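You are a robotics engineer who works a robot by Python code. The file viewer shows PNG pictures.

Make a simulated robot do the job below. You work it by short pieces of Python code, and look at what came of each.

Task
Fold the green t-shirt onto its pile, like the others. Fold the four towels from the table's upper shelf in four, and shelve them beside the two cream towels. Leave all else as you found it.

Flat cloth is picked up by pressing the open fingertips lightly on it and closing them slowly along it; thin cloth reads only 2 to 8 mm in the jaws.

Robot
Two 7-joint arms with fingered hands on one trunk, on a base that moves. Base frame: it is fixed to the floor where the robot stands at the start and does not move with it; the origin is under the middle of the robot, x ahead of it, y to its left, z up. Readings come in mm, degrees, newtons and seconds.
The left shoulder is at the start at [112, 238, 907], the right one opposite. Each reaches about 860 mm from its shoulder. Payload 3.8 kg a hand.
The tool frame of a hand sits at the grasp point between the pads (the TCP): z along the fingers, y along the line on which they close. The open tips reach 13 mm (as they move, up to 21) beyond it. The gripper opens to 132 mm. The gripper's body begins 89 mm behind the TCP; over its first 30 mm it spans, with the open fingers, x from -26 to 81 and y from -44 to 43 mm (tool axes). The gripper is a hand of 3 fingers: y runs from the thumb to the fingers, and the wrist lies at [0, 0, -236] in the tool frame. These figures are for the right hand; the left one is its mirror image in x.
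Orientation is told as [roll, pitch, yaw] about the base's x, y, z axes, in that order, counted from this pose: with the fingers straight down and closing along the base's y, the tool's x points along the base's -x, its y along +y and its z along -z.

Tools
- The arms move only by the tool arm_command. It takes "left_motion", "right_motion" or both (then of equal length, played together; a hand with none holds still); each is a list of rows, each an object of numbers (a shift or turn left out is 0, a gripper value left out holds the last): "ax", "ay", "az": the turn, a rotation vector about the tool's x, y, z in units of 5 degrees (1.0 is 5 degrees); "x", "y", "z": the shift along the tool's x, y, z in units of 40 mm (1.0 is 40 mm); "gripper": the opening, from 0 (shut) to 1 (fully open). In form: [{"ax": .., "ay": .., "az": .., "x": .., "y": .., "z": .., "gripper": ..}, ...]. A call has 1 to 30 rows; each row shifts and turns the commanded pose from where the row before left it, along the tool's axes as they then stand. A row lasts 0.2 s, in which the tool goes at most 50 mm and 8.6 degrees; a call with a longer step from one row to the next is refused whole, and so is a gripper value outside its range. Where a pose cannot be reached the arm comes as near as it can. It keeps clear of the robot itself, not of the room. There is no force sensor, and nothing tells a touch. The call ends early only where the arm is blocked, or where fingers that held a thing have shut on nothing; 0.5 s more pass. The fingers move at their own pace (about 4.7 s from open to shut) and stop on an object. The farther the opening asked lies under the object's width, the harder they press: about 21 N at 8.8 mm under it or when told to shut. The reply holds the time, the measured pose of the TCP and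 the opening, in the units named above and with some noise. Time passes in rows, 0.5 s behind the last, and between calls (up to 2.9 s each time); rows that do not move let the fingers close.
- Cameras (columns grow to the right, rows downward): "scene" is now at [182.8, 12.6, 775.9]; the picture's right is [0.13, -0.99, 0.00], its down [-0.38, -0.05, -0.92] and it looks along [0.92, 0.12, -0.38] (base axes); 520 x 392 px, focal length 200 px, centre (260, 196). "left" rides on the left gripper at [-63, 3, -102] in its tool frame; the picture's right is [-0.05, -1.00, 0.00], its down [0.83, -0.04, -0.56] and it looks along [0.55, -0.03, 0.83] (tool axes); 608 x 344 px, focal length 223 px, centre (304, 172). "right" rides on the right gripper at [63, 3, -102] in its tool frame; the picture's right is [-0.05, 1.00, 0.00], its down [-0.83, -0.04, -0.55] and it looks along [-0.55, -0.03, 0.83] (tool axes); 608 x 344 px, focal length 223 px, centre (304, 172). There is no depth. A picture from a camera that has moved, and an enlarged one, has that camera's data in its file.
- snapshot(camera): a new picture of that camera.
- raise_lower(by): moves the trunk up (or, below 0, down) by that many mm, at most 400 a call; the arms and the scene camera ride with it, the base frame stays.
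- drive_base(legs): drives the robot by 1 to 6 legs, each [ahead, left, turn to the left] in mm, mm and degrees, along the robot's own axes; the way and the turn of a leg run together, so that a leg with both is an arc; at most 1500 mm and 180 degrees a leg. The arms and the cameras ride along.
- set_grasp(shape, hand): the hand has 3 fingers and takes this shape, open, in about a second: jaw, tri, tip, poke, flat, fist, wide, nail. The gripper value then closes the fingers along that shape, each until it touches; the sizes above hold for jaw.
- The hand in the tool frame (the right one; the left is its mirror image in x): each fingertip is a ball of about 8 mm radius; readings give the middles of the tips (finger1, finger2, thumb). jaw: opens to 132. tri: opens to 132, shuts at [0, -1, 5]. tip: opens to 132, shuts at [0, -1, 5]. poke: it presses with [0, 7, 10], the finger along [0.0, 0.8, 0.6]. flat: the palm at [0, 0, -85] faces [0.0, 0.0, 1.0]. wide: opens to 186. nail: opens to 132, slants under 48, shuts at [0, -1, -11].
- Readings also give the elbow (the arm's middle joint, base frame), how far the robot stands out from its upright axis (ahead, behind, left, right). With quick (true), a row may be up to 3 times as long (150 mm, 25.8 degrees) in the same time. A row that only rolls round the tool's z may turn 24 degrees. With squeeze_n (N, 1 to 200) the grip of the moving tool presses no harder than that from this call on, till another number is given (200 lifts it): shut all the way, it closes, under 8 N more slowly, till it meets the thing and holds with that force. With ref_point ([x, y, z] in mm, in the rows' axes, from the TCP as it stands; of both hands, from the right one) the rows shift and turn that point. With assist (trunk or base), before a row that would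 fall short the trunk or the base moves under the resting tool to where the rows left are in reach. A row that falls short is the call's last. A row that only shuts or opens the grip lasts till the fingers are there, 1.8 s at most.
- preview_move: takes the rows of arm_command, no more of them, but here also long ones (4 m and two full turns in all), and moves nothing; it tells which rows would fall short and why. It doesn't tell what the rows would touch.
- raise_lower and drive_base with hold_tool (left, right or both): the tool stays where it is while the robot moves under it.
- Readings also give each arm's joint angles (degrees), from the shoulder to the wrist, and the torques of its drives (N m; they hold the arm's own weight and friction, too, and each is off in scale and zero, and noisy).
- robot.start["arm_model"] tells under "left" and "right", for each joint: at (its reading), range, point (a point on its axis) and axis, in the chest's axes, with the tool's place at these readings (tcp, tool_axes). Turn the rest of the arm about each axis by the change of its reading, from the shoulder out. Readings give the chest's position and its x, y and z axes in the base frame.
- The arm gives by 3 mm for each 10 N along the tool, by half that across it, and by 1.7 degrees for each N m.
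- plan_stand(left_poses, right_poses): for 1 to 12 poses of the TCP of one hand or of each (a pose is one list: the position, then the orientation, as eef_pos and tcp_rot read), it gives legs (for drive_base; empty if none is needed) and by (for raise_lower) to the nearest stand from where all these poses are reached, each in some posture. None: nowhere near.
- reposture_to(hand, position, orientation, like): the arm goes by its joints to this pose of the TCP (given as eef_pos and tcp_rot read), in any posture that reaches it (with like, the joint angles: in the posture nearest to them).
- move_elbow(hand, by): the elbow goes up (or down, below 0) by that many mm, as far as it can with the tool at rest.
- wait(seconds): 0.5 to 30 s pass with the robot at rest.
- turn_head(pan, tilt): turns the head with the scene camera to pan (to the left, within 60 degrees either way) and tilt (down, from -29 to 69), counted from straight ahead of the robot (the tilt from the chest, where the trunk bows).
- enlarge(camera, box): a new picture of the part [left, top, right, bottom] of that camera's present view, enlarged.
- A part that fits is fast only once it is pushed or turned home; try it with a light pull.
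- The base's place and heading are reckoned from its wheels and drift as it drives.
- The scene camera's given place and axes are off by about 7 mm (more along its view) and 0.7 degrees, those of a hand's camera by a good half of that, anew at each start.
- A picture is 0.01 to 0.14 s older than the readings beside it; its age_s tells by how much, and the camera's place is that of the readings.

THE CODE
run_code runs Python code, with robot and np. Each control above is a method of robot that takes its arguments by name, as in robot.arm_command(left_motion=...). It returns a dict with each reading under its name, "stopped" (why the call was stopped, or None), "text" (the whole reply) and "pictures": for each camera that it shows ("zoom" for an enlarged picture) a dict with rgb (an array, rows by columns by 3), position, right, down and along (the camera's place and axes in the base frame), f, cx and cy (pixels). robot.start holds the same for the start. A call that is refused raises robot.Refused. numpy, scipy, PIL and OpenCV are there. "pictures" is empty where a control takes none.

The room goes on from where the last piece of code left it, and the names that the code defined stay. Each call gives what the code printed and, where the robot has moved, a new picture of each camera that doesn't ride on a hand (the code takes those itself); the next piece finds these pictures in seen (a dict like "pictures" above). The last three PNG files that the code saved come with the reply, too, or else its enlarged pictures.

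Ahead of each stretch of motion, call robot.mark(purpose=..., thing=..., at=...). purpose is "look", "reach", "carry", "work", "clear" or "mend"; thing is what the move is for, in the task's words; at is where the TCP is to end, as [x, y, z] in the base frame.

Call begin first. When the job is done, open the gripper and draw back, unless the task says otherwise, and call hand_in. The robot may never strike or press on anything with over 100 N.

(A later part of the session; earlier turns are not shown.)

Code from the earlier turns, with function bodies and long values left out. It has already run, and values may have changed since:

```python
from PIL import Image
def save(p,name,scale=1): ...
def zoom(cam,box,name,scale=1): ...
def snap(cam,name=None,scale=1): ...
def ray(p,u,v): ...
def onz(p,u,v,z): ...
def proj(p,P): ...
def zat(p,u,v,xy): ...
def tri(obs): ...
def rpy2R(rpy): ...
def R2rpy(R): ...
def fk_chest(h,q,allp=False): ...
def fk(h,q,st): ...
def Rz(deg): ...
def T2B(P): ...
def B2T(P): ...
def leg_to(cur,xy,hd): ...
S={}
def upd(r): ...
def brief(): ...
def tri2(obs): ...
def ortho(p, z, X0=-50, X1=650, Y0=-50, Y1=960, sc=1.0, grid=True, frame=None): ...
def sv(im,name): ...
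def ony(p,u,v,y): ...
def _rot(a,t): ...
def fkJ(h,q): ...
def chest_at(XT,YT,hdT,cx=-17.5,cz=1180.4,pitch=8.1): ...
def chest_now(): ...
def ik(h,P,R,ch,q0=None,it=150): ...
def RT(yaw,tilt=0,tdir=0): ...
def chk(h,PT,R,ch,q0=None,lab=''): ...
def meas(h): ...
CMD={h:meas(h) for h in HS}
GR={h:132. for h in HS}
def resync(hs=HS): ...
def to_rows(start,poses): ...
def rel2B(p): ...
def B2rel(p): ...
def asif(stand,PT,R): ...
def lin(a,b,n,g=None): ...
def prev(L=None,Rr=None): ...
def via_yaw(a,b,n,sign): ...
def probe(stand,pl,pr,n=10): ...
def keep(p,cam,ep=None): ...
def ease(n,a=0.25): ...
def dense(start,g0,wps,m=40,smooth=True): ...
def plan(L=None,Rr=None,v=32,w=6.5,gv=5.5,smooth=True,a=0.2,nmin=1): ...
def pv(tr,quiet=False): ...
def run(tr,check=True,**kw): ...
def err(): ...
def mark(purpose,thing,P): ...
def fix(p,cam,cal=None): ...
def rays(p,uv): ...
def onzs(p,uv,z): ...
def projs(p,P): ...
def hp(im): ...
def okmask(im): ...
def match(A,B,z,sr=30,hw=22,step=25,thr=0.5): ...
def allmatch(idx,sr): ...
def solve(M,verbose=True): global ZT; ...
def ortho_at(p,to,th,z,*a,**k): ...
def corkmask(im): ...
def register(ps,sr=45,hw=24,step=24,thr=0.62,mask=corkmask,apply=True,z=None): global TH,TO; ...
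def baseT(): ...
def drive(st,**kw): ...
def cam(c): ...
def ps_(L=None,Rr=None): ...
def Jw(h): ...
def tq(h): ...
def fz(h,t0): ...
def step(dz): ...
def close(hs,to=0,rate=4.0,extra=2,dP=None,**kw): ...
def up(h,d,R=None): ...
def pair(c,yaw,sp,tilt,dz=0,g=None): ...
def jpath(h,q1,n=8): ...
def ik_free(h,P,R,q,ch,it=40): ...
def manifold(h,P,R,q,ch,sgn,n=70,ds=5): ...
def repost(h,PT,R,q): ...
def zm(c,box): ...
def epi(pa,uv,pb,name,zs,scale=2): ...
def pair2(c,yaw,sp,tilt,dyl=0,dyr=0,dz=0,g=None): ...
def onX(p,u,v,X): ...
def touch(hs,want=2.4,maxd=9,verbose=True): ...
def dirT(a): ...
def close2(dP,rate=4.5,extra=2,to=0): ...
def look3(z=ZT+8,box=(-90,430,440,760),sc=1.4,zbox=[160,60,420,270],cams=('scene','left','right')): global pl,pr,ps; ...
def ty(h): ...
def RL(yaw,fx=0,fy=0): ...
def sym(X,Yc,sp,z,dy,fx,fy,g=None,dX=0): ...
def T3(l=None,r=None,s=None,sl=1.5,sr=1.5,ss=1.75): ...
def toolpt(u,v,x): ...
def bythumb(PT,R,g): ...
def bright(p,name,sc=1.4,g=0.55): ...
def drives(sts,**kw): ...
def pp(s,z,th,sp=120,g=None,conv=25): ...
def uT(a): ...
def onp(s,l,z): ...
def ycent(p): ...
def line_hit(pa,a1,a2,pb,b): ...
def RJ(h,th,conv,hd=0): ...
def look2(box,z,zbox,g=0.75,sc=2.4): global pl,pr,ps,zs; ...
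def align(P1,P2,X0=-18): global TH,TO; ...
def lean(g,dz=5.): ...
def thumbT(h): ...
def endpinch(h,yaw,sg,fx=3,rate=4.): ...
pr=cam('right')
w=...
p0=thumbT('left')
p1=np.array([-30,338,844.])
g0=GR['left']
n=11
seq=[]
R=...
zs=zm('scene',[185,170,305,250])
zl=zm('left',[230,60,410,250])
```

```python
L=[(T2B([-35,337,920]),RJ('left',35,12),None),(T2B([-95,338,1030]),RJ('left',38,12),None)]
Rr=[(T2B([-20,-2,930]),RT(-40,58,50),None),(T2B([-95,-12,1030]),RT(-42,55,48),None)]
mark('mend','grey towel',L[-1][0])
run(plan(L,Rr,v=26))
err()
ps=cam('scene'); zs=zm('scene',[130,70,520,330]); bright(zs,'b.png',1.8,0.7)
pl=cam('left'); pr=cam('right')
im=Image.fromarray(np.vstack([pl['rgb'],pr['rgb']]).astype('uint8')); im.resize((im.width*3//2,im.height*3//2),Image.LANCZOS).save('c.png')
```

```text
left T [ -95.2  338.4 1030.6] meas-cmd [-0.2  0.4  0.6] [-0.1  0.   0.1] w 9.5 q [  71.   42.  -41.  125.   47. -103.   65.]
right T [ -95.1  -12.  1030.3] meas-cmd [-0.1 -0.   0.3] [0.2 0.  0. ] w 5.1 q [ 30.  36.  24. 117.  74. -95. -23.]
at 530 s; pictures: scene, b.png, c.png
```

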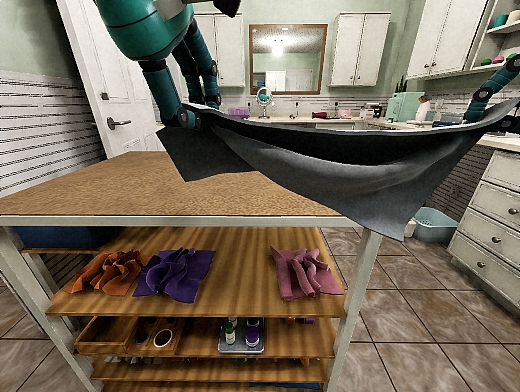

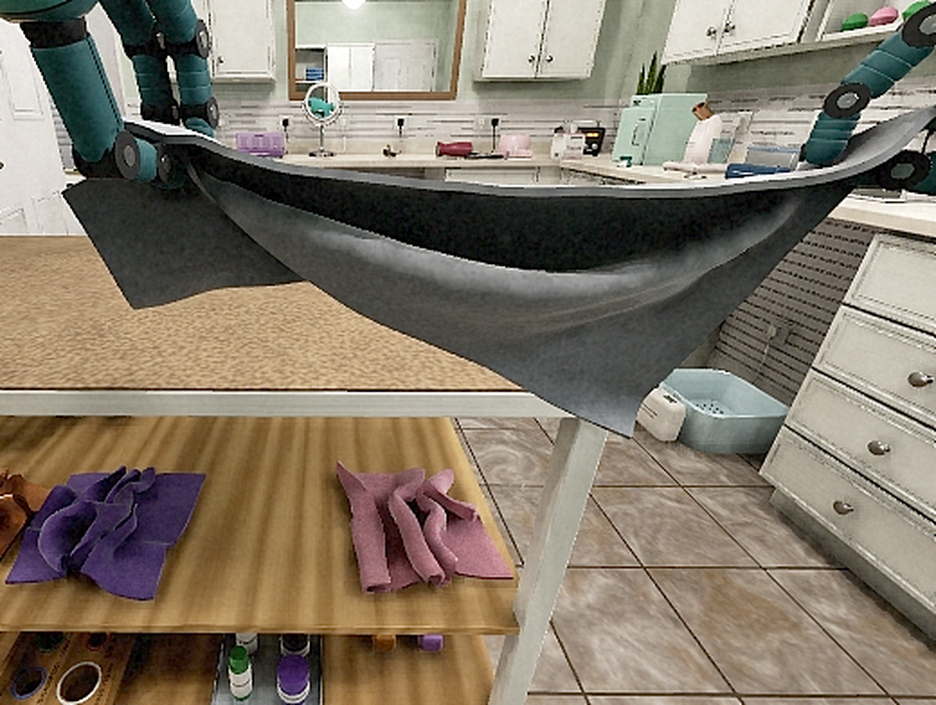

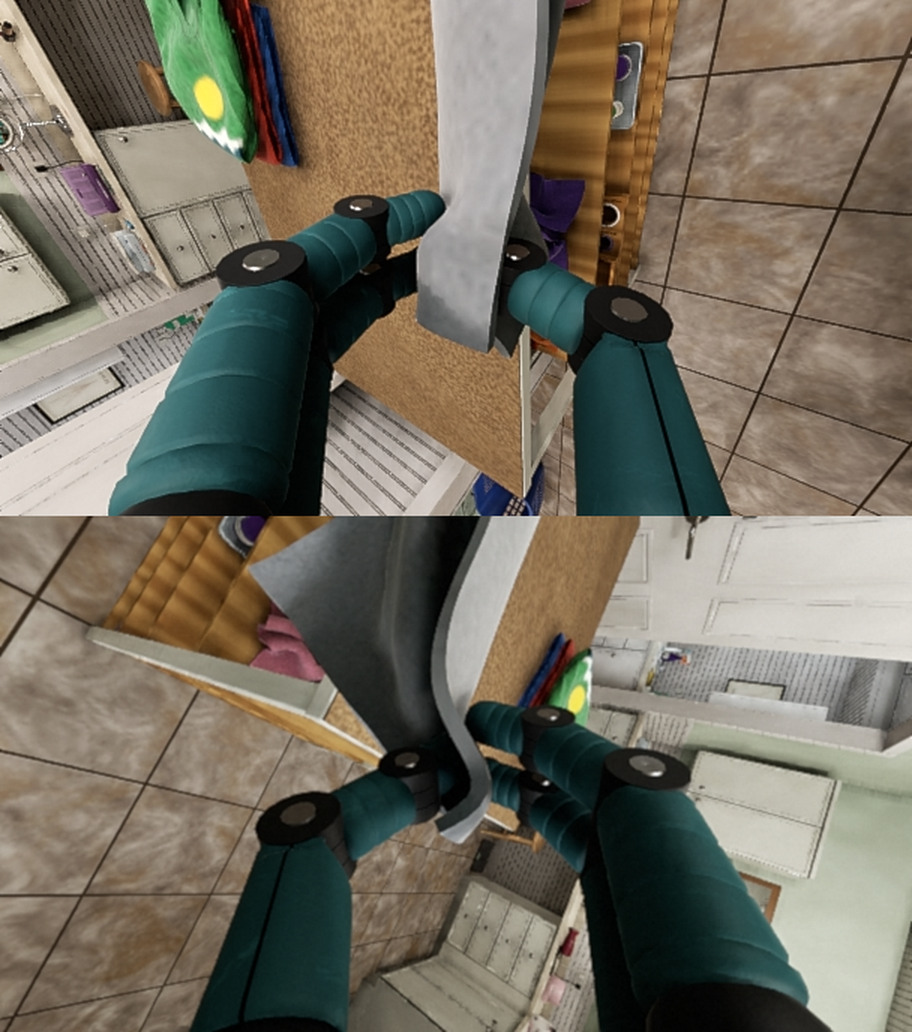

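```python
L=[(T2B([100,338,975]),RJ('left',40,12),None),(T2B([92,338,925]),RJ('left',38,12),None),(T2B([45,338,890]),RJ('left',25,12),None),(T2B([5,338,863]),RJ('left',12,12),None)]
Rr=[(T2B([100,-4,985]),RT(-42,58,48),None),(T2B([95,-4,940]),RT(-42,58,48),None),(T2B([55,-3,905]),RT(-40,58,50),None),(T2B([15,-2,880]),RT(-38,60,52),None)]
mark('mend','grey towel',L[-1][0])
run(plan(L,Rr,v=26))
touch(['left'],want=0.9,maxd=5)
err()
zs=zm('scene',[185,165,305,245]); bright(zs,'b.png',1.8,0.5)
zl=zm('left',[200,40,440,260]); bright(zl,'a.png',1.8,0.6)
```

```text
touch {'left': (np.float64(861.0), 861.4)}
left T [  4.9 338.  861.4] meas-cmd [-0.1 -0.   0.4] [-0.2 -0.   0.1] w 8.2 q [ 73.  28. -48.  73.  55. -89.  38.]
right T [ 14.6  -2.8 880. ] meas-cmd [-0.4 -0.8 -0. ] [-0.  -0.1 -0.1] w 5.1 q [ 34.  28.  14.  81.  72. -76. -57.]
at 535 s; pictures: scene, b.png, a.png
```

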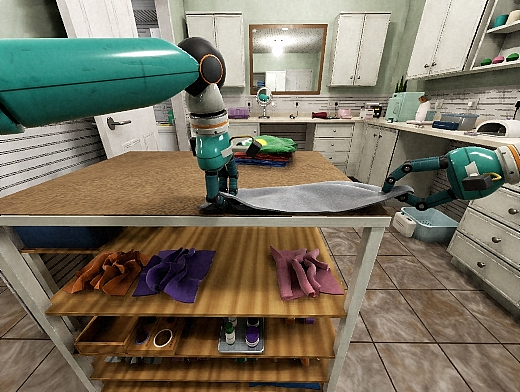

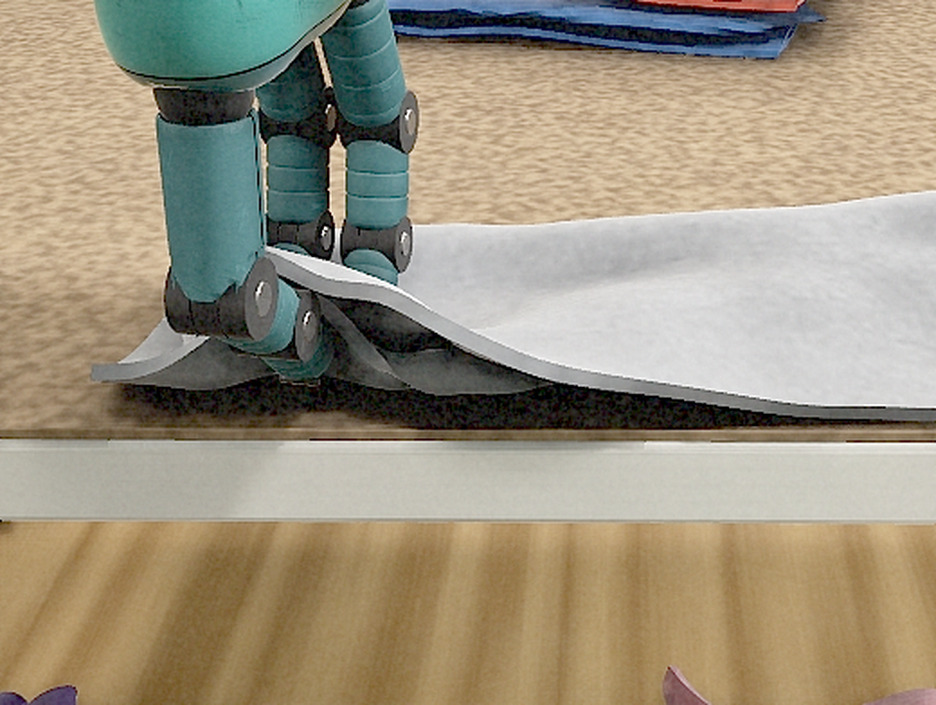

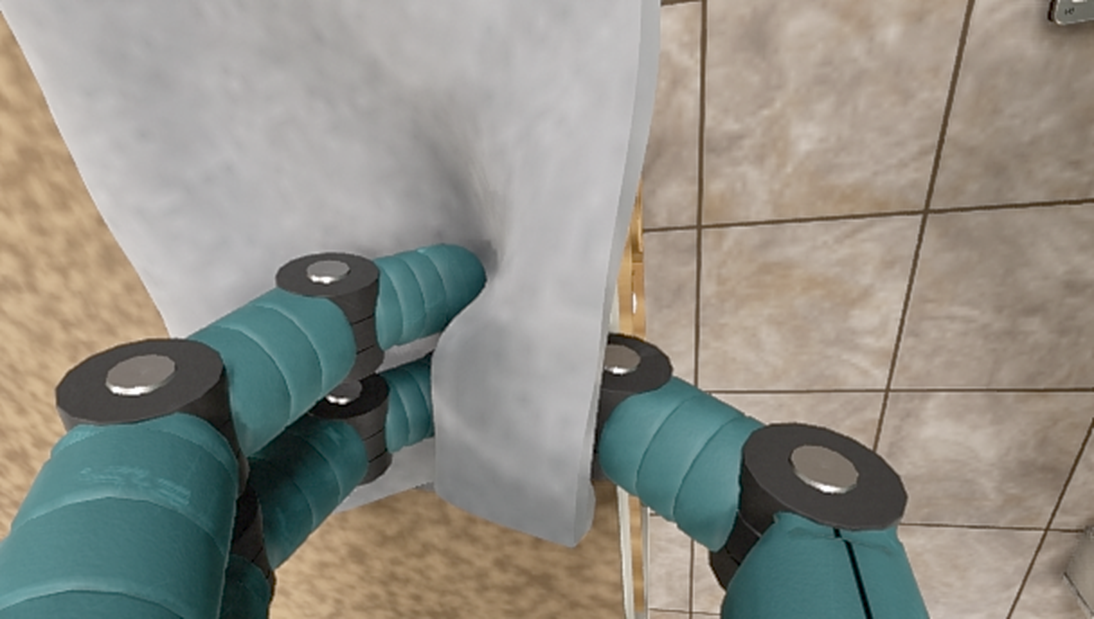

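```python
P0,R=CMD['left']
seq=[(P0+R@np.array([0,-d,0])+[0,0,dz],R,g) for d,g,dz in((1,12,0.3),(3.5,16,0.8),(6,21,1.3),(8,25,1.7),(8,25,1.7))]
run({'left':seq},check=False)
print(thumbT('left')); err()
zs=zm('scene',[190,175,270,228]); bright(zs,'b.png',1.8,0.5)
zl=zm('left',[200,40,440,260]); bright(zl,'a.png',1.8,0.6)
```

```text
[-22.41 343.83 852.65]
left T [ -3.1 340.2 861.2] meas-cmd [-0.4  0.5  0.2] [-0.2  0.1  0.1] w 26.2 q [ 72.  29. -48.  76.  55. -90.  39.]
right T [ 14.6  -2.8 880. ] meas-cmd [-0.4 -0.8 -0. ] [-0.  -0.1 -0.1] w 5.1 q [ 34.  28.  14.  81.  72. -76. -57.]
at 536 s; pictures: scene, b.png, a.png
```

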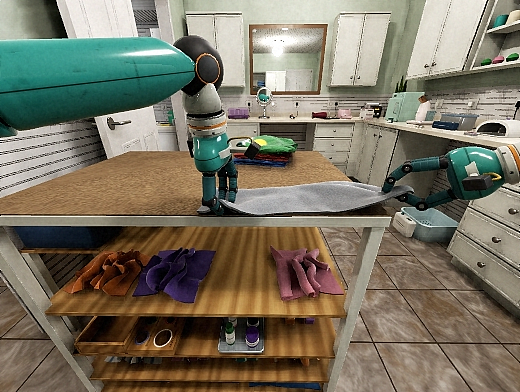

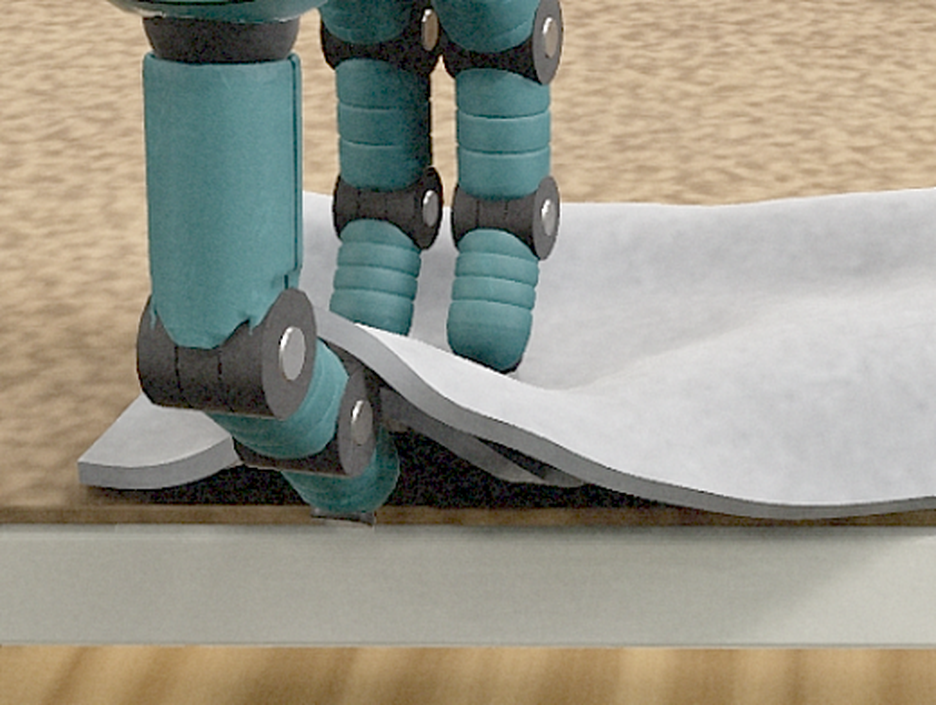

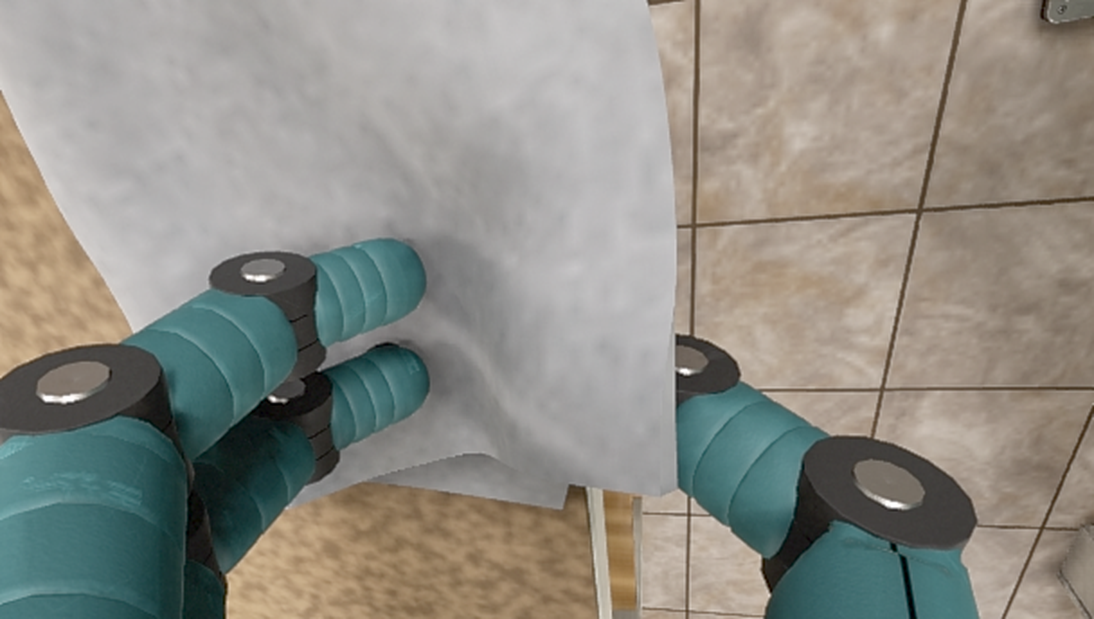

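```python
P0,R=CMD['left']
seq=[(P0+R@np.array([0,-d,0])+[0,0,dz],R,g) for d,g,dz in((2.2,29.5,0.3),(4.5,34,0.8),(7,39,1.3),(7,39,1.3))]
run({'left':seq},check=False)
print(thumbT('left')); err()
zs=zm('scene',[190,175,270,228]); bright(zs,'b.png',1.8,0.5)
zl=zm('left',[200,40,440,260]); bright(zl,'a.png',1.8,0.6)
```

```text
[-35.81 346.67 851.04]
left T [ -9.3 341.  861.3] meas-cmd [ 0.1 -0.   0.4] [-0.2 -0.   0.1] w 39.8 q [ 71.  29. -48.  78.  55. -91.  40.]
right T [ 14.6  -2.8 880. ] meas-cmd [-0.4 -0.8 -0. ] [-0.  -0.1 -0.1] w 5.1 q [ 34.  28.  14.  81.  72. -76. -57.]
at 537 s; pictures: scene, b.png, a.png
```

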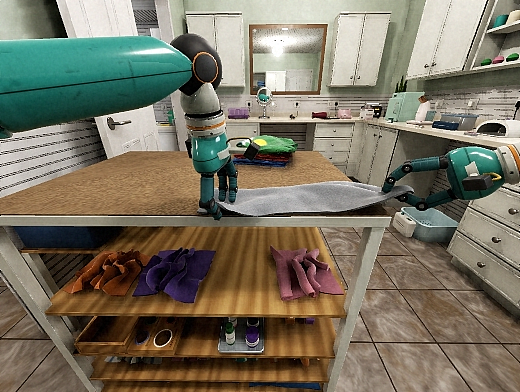

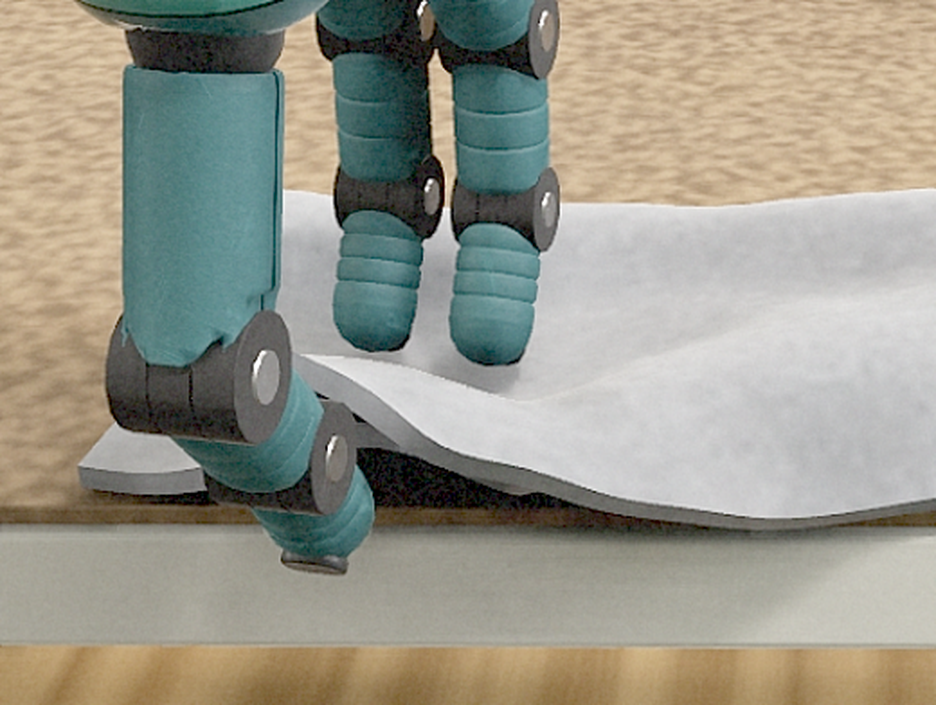

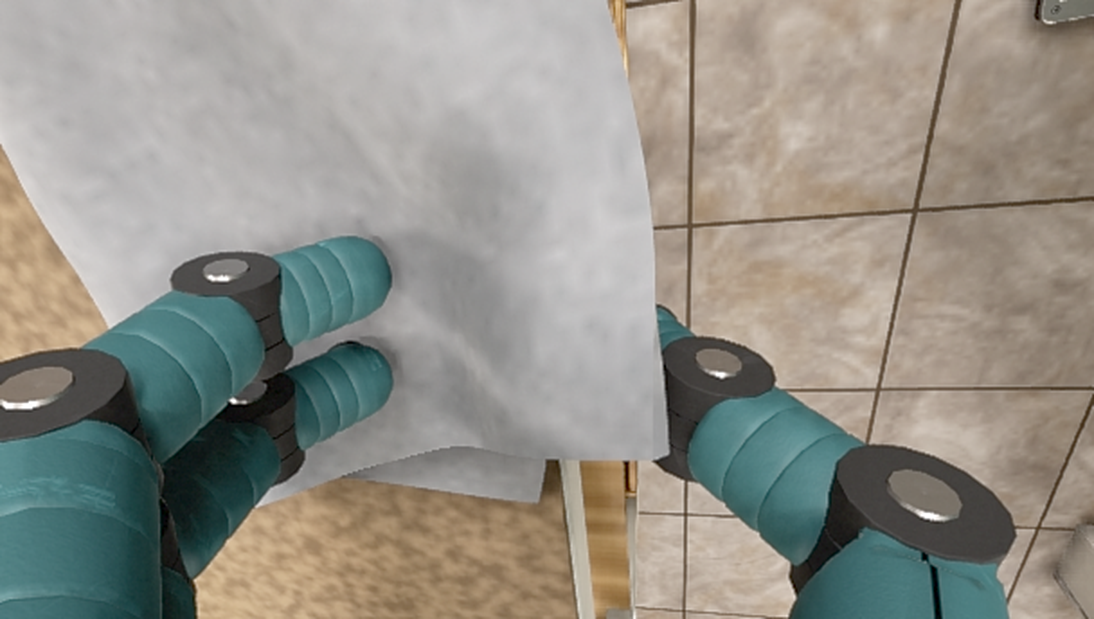

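```python
print(tri2([(zl,540/1.8,502/1.8),(zs,80/1.8,468/1.8)]))
p0=thumbT('left'); p1=np.array([-32,341,866.]); g0=GR['left']; n=11; seq=[]
for i in range(n+2):
    f=min(1,max(0,(i-2)/(n-3))); g=g0*(1-f); ge=max(g,0); f2=min(1,(i+1)/8)
    P,R,_=bythumb(p0+(p1-p0)*f2,RJ('left',12+48*f2,12),ge); seq.append((P,R,g))
run({'left':seq},check=False)
err(); print(S['left_fingertips'])
zs=zm('scene',[190,175,270,228]); bright(zs,'b.png',1.8,0.5)
zl=zm('left',[230,60,410,250]); bright(zl,'a.png',1.8,0.5)
```

```text
(array([ -6.76, 401.85, 842.05]), [array([ 0. , -0.2]), array([-0.2, -0.2])])
left T [-31.3 340.6 876. ] meas-cmd [-0.4 -0.2  0.2] [-0.1  0.1  0.1] w 0.0 q [ 47.  39. -54. 114.  -1. -68.  66.]
right T [ 14.6  -2.8 880. ] meas-cmd [-0.4 -0.8 -0. ] [-0.  -0.1 -0.1] w 5.1 q [ 34.  28.  14.  81.  72. -76. -57.]
[[-11.8, 6.0, 7.1], [12.5, 5.8, 7.1], [-0.3, -8.8, 6.2]]
at 540 s; pictures: scene, b.png, a.png
```

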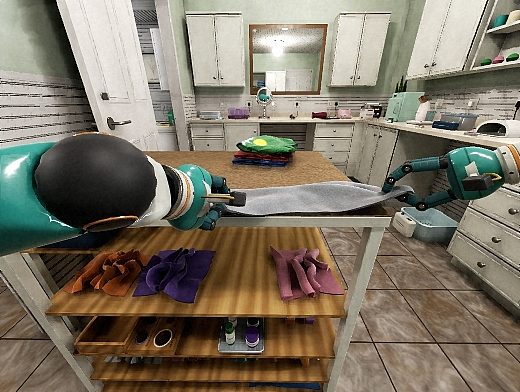

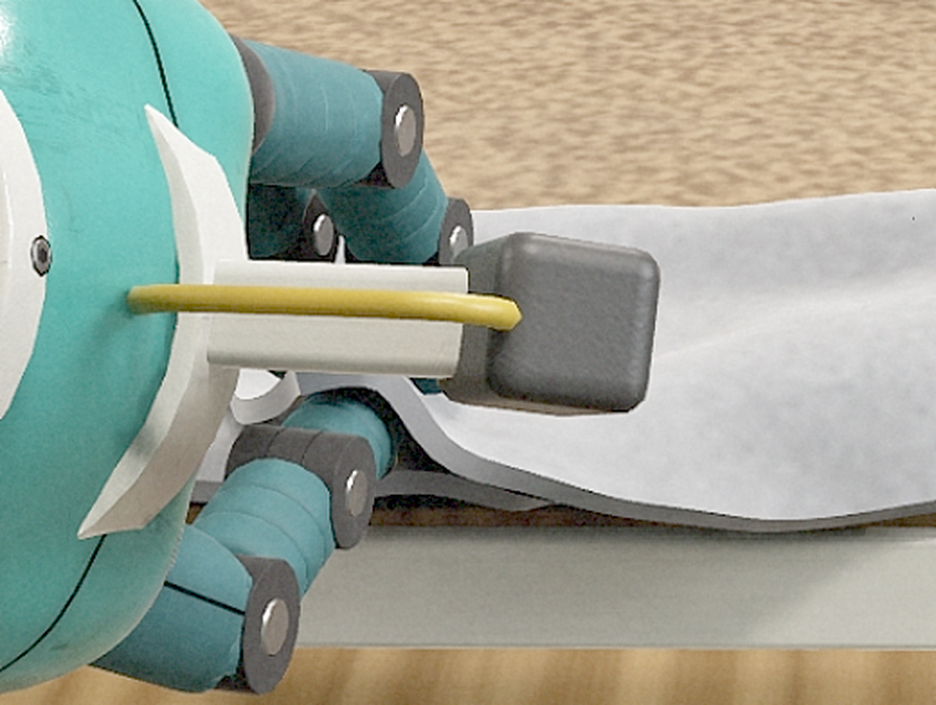

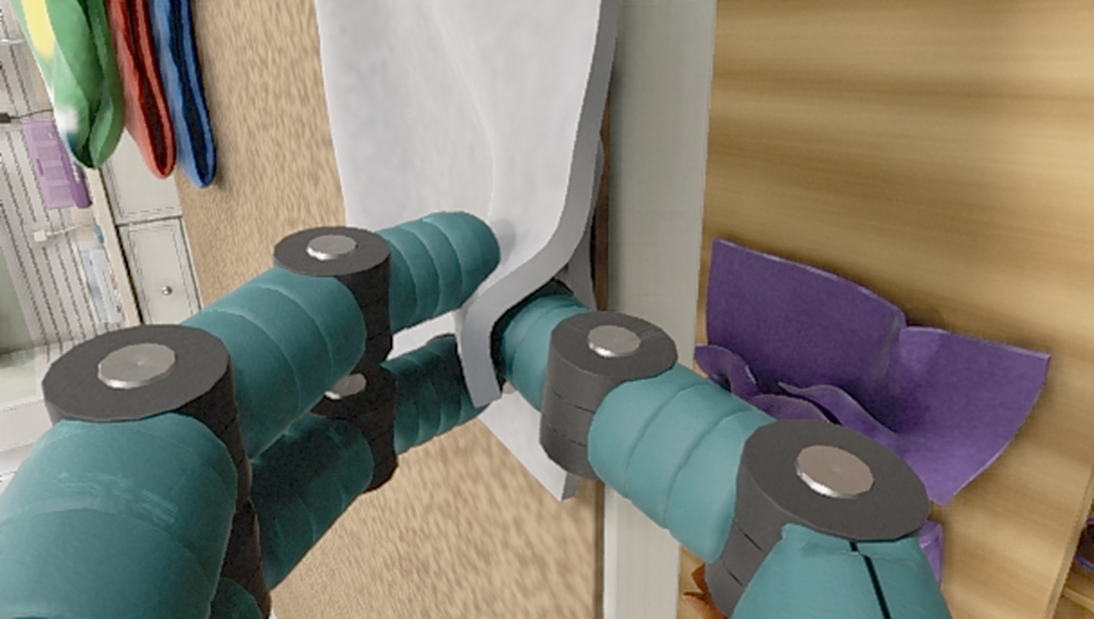

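```python
L=[(T2B([-38,340,930]),RJ('left',52,12),None),(T2B([-85,340,1030]),RJ('left',42,12),None)]
Rr=[(T2B([-20,-4,935]),RT(-40,58,50),None),(T2B([-85,-10,1030]),RT(-42,55,48),None)]
mark('mend','grey towel',L[-1][0])
run(plan(L,Rr,v=22))
err()
ps=cam('scene'); zs=zm('scene',[130,70,520,330]); bright(zs,'b.png',1.8,0.7)
pl=cam('left'); pr=cam('right')
im=Image.fromarray(np.vstack([pl['rgb'],pr['rgb']]).astype('uint8')); im.resize((im.width*3//2,im.height*3//2),Image.LANCZOS).save('c.png')
zl=zm('left',[230,60,410,250]); bright(zl,'a.png',1.4,0.5)
```

```text
left T [ -85.7  341.2 1029.5] meas-cmd [-0.7  1.2 -0.5] [-0.1  0.2 -0.2] w 0.0 q [  68.   42.  -40.  126.   42. -102.   62.]
right T [ -85.2   -9.9 1029.3] meas-cmd [-0.2  0.1 -0.7] [ 0.1 -0.   0. ] w 5.1 q [ 31.  36.  22. 115.  73. -94. -23.]
at 544 s; pictures: scene, b.png, c.png, a.png
```

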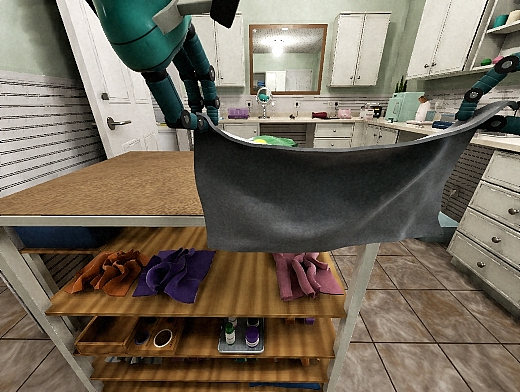

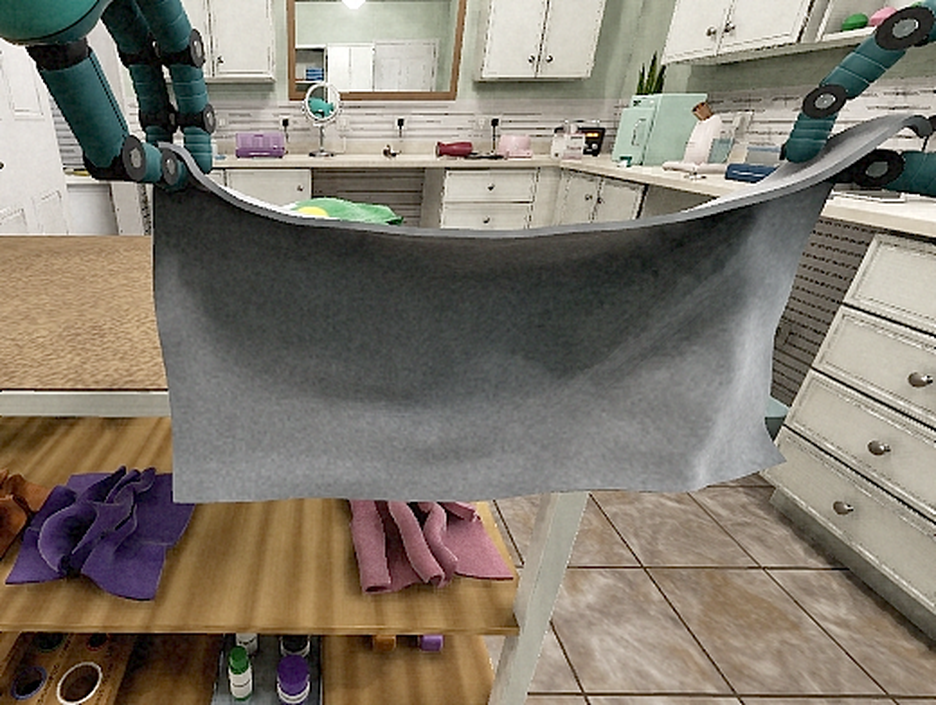

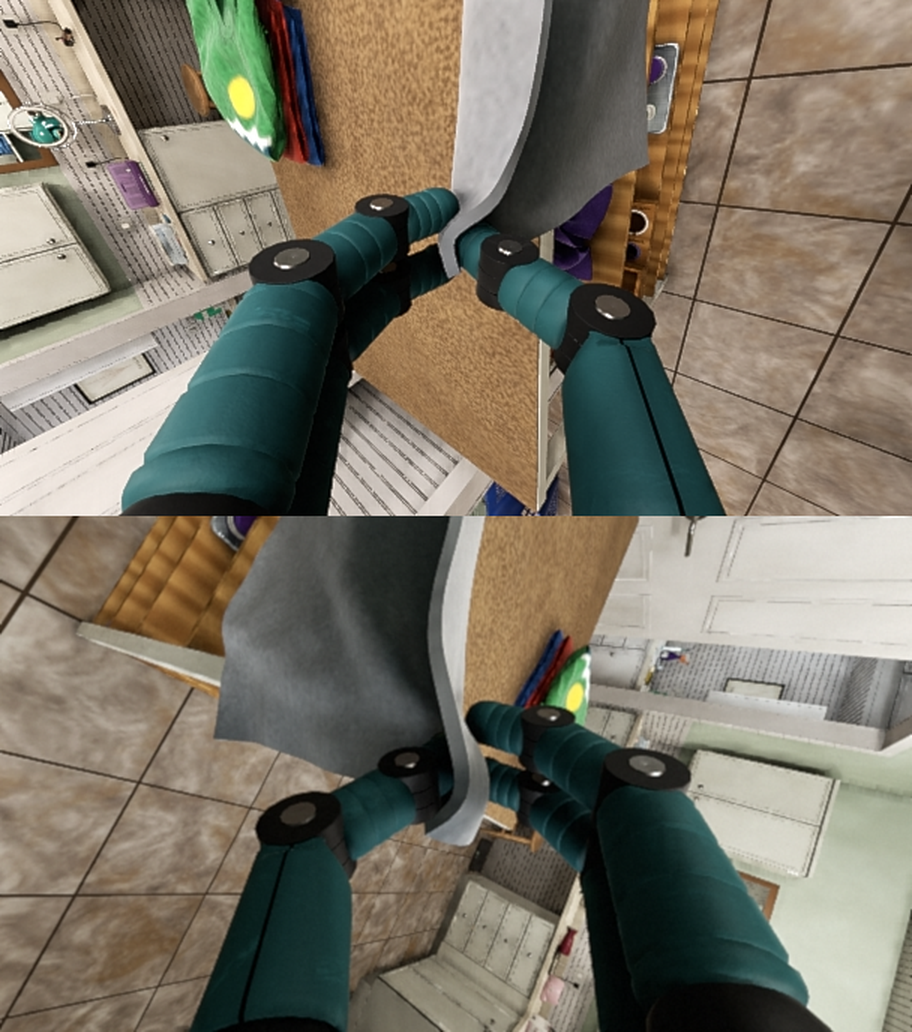

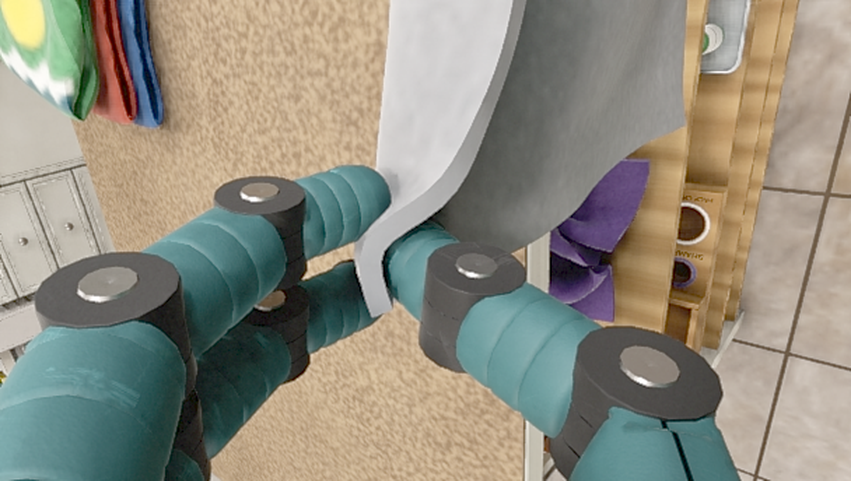

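```python
BL=tri2([(zs,174/1.8,502/1.8),(pl,648/1.5,166/1.5)]); BR=tri2([(zs,786/1.8,461/1.8),(pr,216/1.5,222/1.5)])
print(BL,BR,np.linalg.norm(BL[0]-BR[0]))
print('TR corner',tri2([(zs,924/1.8,134/1.8),(pr,428/1.5,316/1.5)]))
for uv in ((500,236),(300,222),(700,212),(480,498)): print(uv,[np.round(onX(zs,uv[0]/1.8,uv[1]/1.8,X)) for X in (-80,-100,-120)])
```

```text
(array([-80.6 , 374.24, 772.65]), [array([ 2.6, -0. ]), array([0.1, 2.8])]) (array([-94.85, -51.42, 843.45]), [array([-11.9,  -9.4]), array([-19.3,   0. ])]) 431.74528021032665
TR corner (array([-112.58,  -37.44, 1043.22]), [array([1. , 1.5]), array([ 3.8, -0.1])])
(500, 236) [array([-80., 153., 986.]), array([-100.,  161.,  990.]), array([-120.,  169.,  994.])]
(300, 222) [array([-80., 276., 994.]), array([-100.,  275.,  997.]), array([-120.,  274., 1001.])]
(700, 212) [array([ -80.,   37., 1001.]), array([-100.,   52., 1004.]), array([-120.,   68., 1007.])]
(480, 498) [array([-80., 135., 779.]), array([-100.,  144.,  797.]), array([-120.,  152.,  815.])]
at 544 s; pictures: none, as the robot has not moved
```

```python
L=[(T2B([-55,358,925]),RJ('left',45,12),None),(T2B([10,361,893]),RJ('left',48,12),None),(T2B([160,361,890]),RJ('left',50,12),None)]
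Rr=[(T2B([-68,4,928]),RT(-46,56,44),None),(T2B([-5,5,896]),RT(-50,56,40),None),(T2B([146,5,893]),RT(-54,56,36),None)]
mark('work','grey towel',L[-1][0])
run(plan(L,Rr,v=26))
err()
look2((-90,230,-70,430),845,[150,130,430,290],sc=1.3)
```

```text
left T [159.5 361.1 891. ] meas-cmd [-0.5  0.1  1. ] [-0.5 -0.1 -0.2] w 0.0 q [ 69.  29. -48.  65.  32. -49.  39.]
right T [145.5   4.5 892.6] meas-cmd [-0.5 -0.5 -0.4] [-0.   0.1  0.1] w 5.1 q [ 54.  25.  10.  58.  55. -62. -47.]
at 548 s; pictures: scene, a.png, b.png, c.png
```

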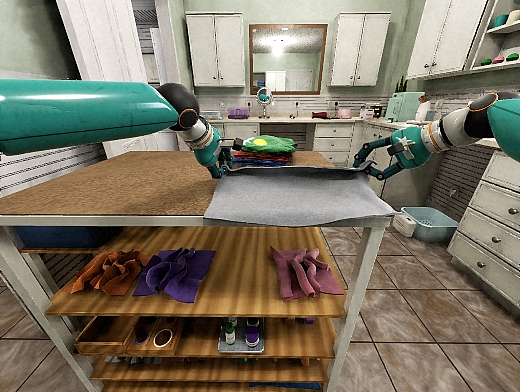

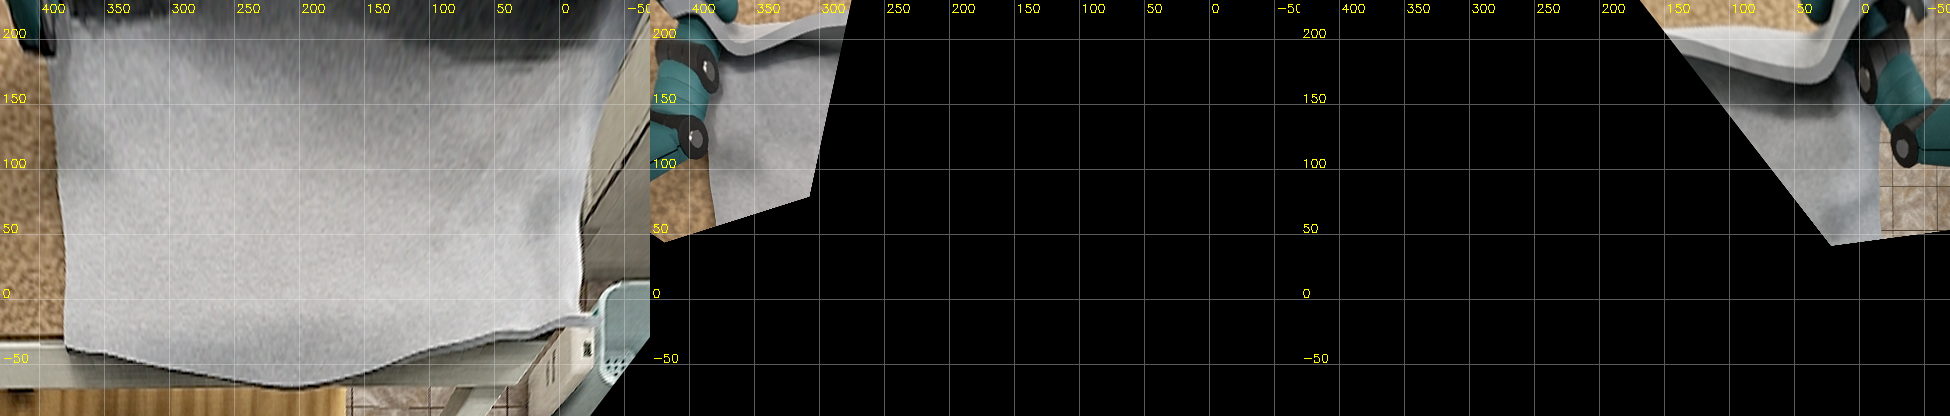

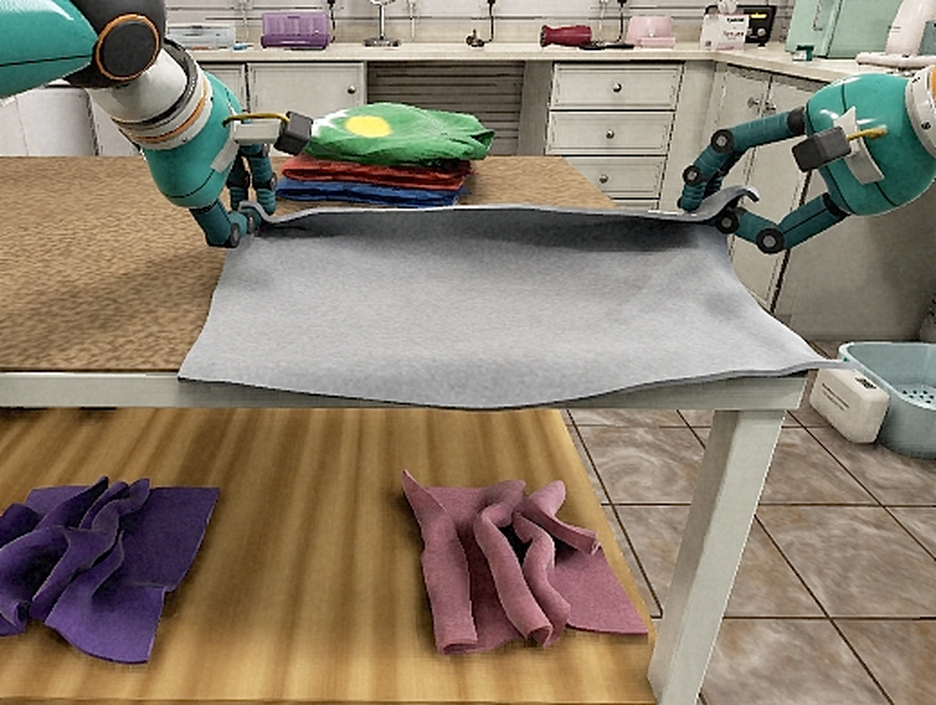

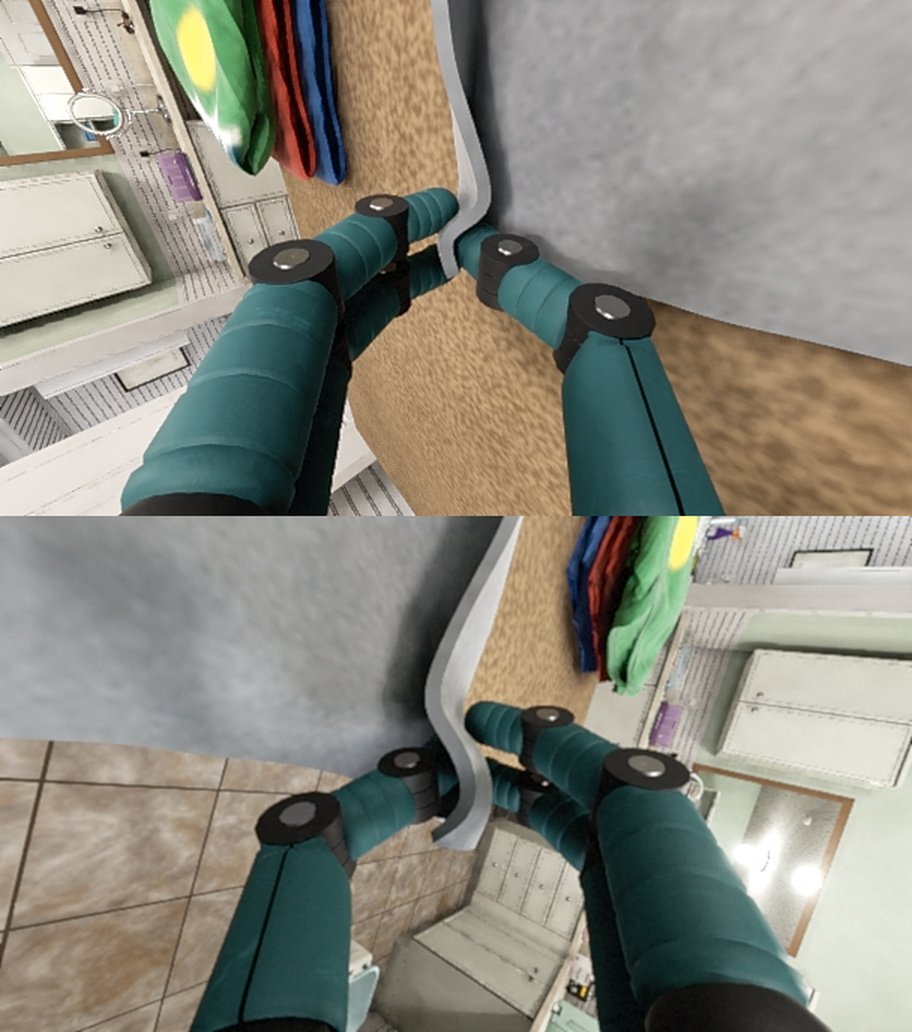

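```python
L=[(T2B([105,361,932]),RJ('left',48,10),None),(T2B([25,361,915]),RJ('left',42,8),None)]
Rr=[(T2B([105,6,932]),RT(-46,56,44),None),(T2B([38,7,915]),RT(-34,52,56),None)]
mark('work','grey towel',T2B([-20,361,862]))
run(plan(L,Rr,v=24))
err()
look2((-90,160,-70,430),845,[150,130,430,290],sc=1.3)
```

```text
left T [ 24.3 361.5 914.8] meas-cmd [-0.7  0.5 -0.2] [-0.1  0.  -0.2] w 0.0 q [ 63.  39. -48. 101.  31. -78.  55.]
right T [ 37.5   7.2 914.4] meas-cmd [-0.5  0.2 -0.6] [0.1 0.1 0. ] w 4.8 q [ 44.  30.  11.  76.  66. -84. -53.]
at 550 s; pictures: scene, a.png, b.png, c.png
```

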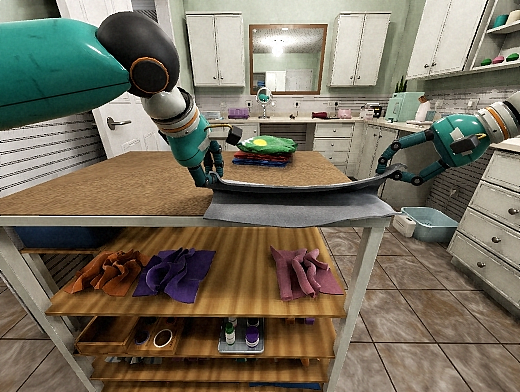

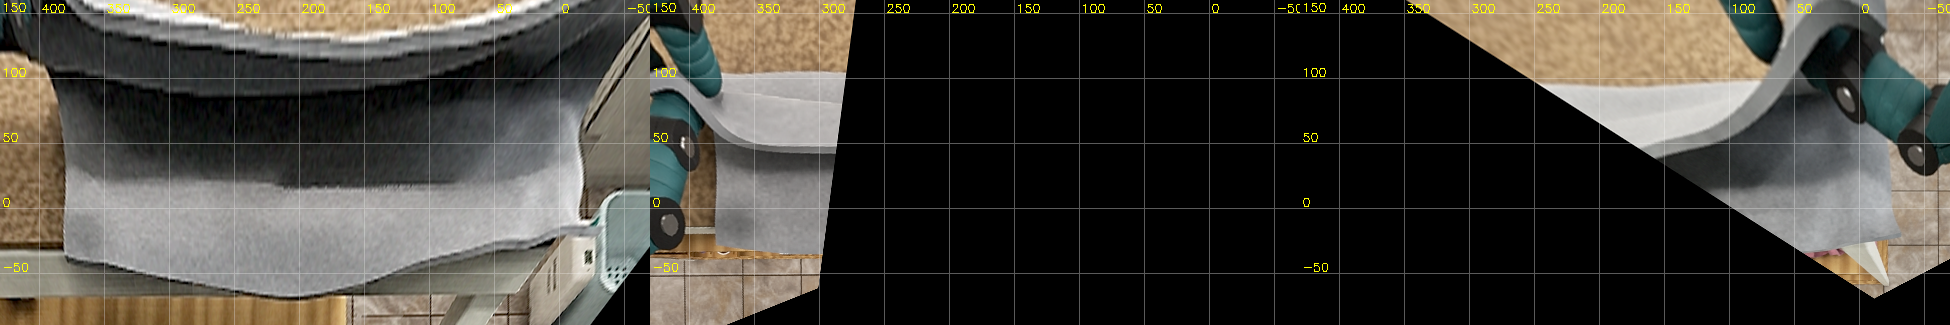

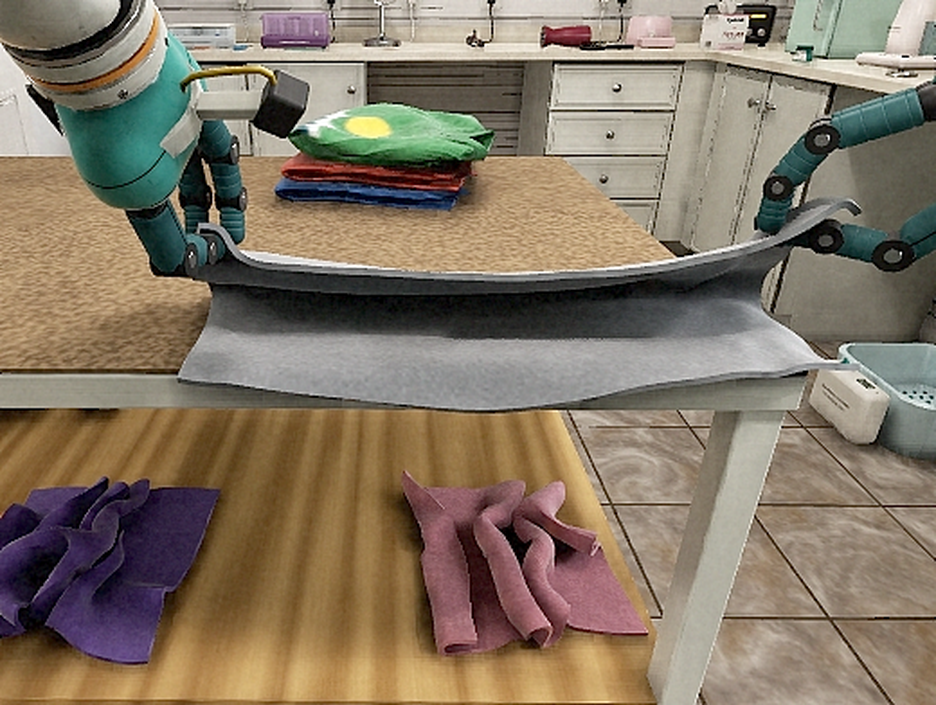

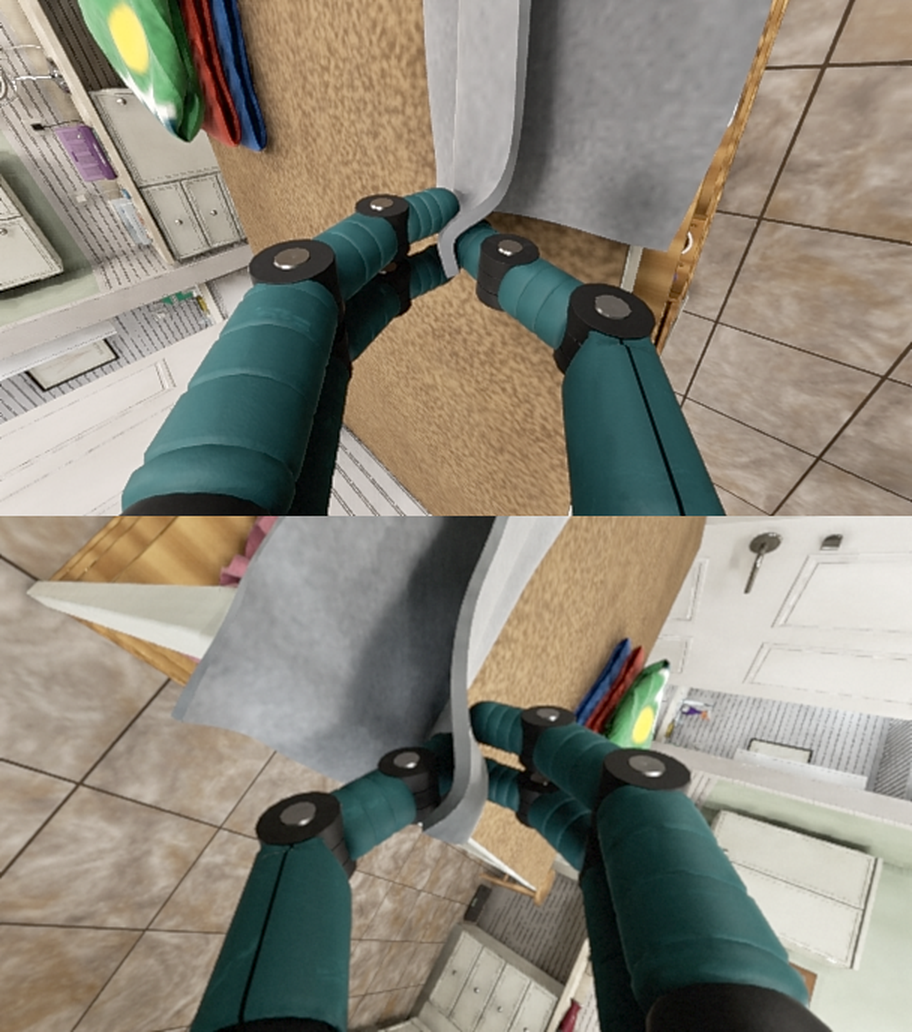

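```python
print('BL',tri2([(zs,179/1.8,377/1.8),(pl,668/1.5,247/1.5)]))
print('BR',tri2([(zs,848/1.8,362/1.8),(pr,172/1.5,201/1.5)]))
print('TR',tri2([(zs,858/1.8,209/1.8),(pr,426/1.5,312/1.5)]))
print('TL',tri2([(zs,199/1.8,226/1.8),(pl,447/1.5,276/1.5)]))
print('edge pts',[line_hit(pl,(766/1.5,0),(668/1.5,247/1.5),zs,(u/1.8,v/1.8)) for u,v in ((230,383),(300,392))])
print('edge pts R',[line_hit(pr,(270/1.5,0),(200/1.5,160/1.5),zs,(u/1.8,v/1.8)) for u,v in ((780,370),(700,378))])
print('table edge L',onz(pl,628/1.5,260/1.5,840), B2T(onz(pl,628/1.5,260/1.5,840)))
```

```text
BL (array([-27.47, 380.93, 840.13]), [array([1.3, 0.4]), array([-0.6,  2.2])])
BR (array([-18.45, -28.84, 846.46]), [array([4.6, 2.1]), array([11.9, -1.3])])
TR (array([  9.77, -22.53, 934.08]), [array([1.2, 2.3]), array([6.9, 0.9])])
TL (array([ 26.02, 375.07, 918.66]), [array([-0.2, -0.1]), array([ 0.2, -0.4])])
edge pts [array([-29.2, 351.4, 837.7]), array([-31.6, 309.1, 833.3])]
edge pts R [array([-36.2,  29. , 853.4]), array([-49.4,  81.6, 855.5])]
table edge L [901.97 495.99 840.  ] [-13.64 390.49 840.  ]
at 550 s; pictures: none, as the robot has not moved
```

```python
L=[(T2B([11,363,880]),RJ('left',28,8),None),(T2B([8,363,863]),RJ('left',25,8),None)]
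Rr=[(T2B([24,6,890]),RT(-32,54,58),None),(T2B([16,5,872]),RT(-30,56,60),None)]
run(plan(L,Rr,v=18))
touch(['left'],want=1.3,maxd=5)
z=CMD['left'][0][2]
run(plan(L=[up('left',[-10,0,0])],v=5))
err()
pl=cam('left'); zs=zm('scene',[150,130,430,290]); bright(zs,'b.png',1.8,0.7); bright(pl,'c.png',1.5,0.7)
```

```text
touch {'left': (np.float64(863.0), 866.2)}
left T [ -2.  363.2 863.3] meas-cmd [-0.   0.2  0.3] [-0.2 -0.  -0.1] w 0.0 q [ 64.  36. -48.  92.  44. -84.  49.]
right T [ 16.1   5.  872.3] meas-cmd [ 0.1 -0.   0.3] [-0.   0.3 -0.1] w 4.8 q [ 40.  29.  13.  73.  71. -83. -63.]
at 552 s; pictures: scene, b.png, c.png
```

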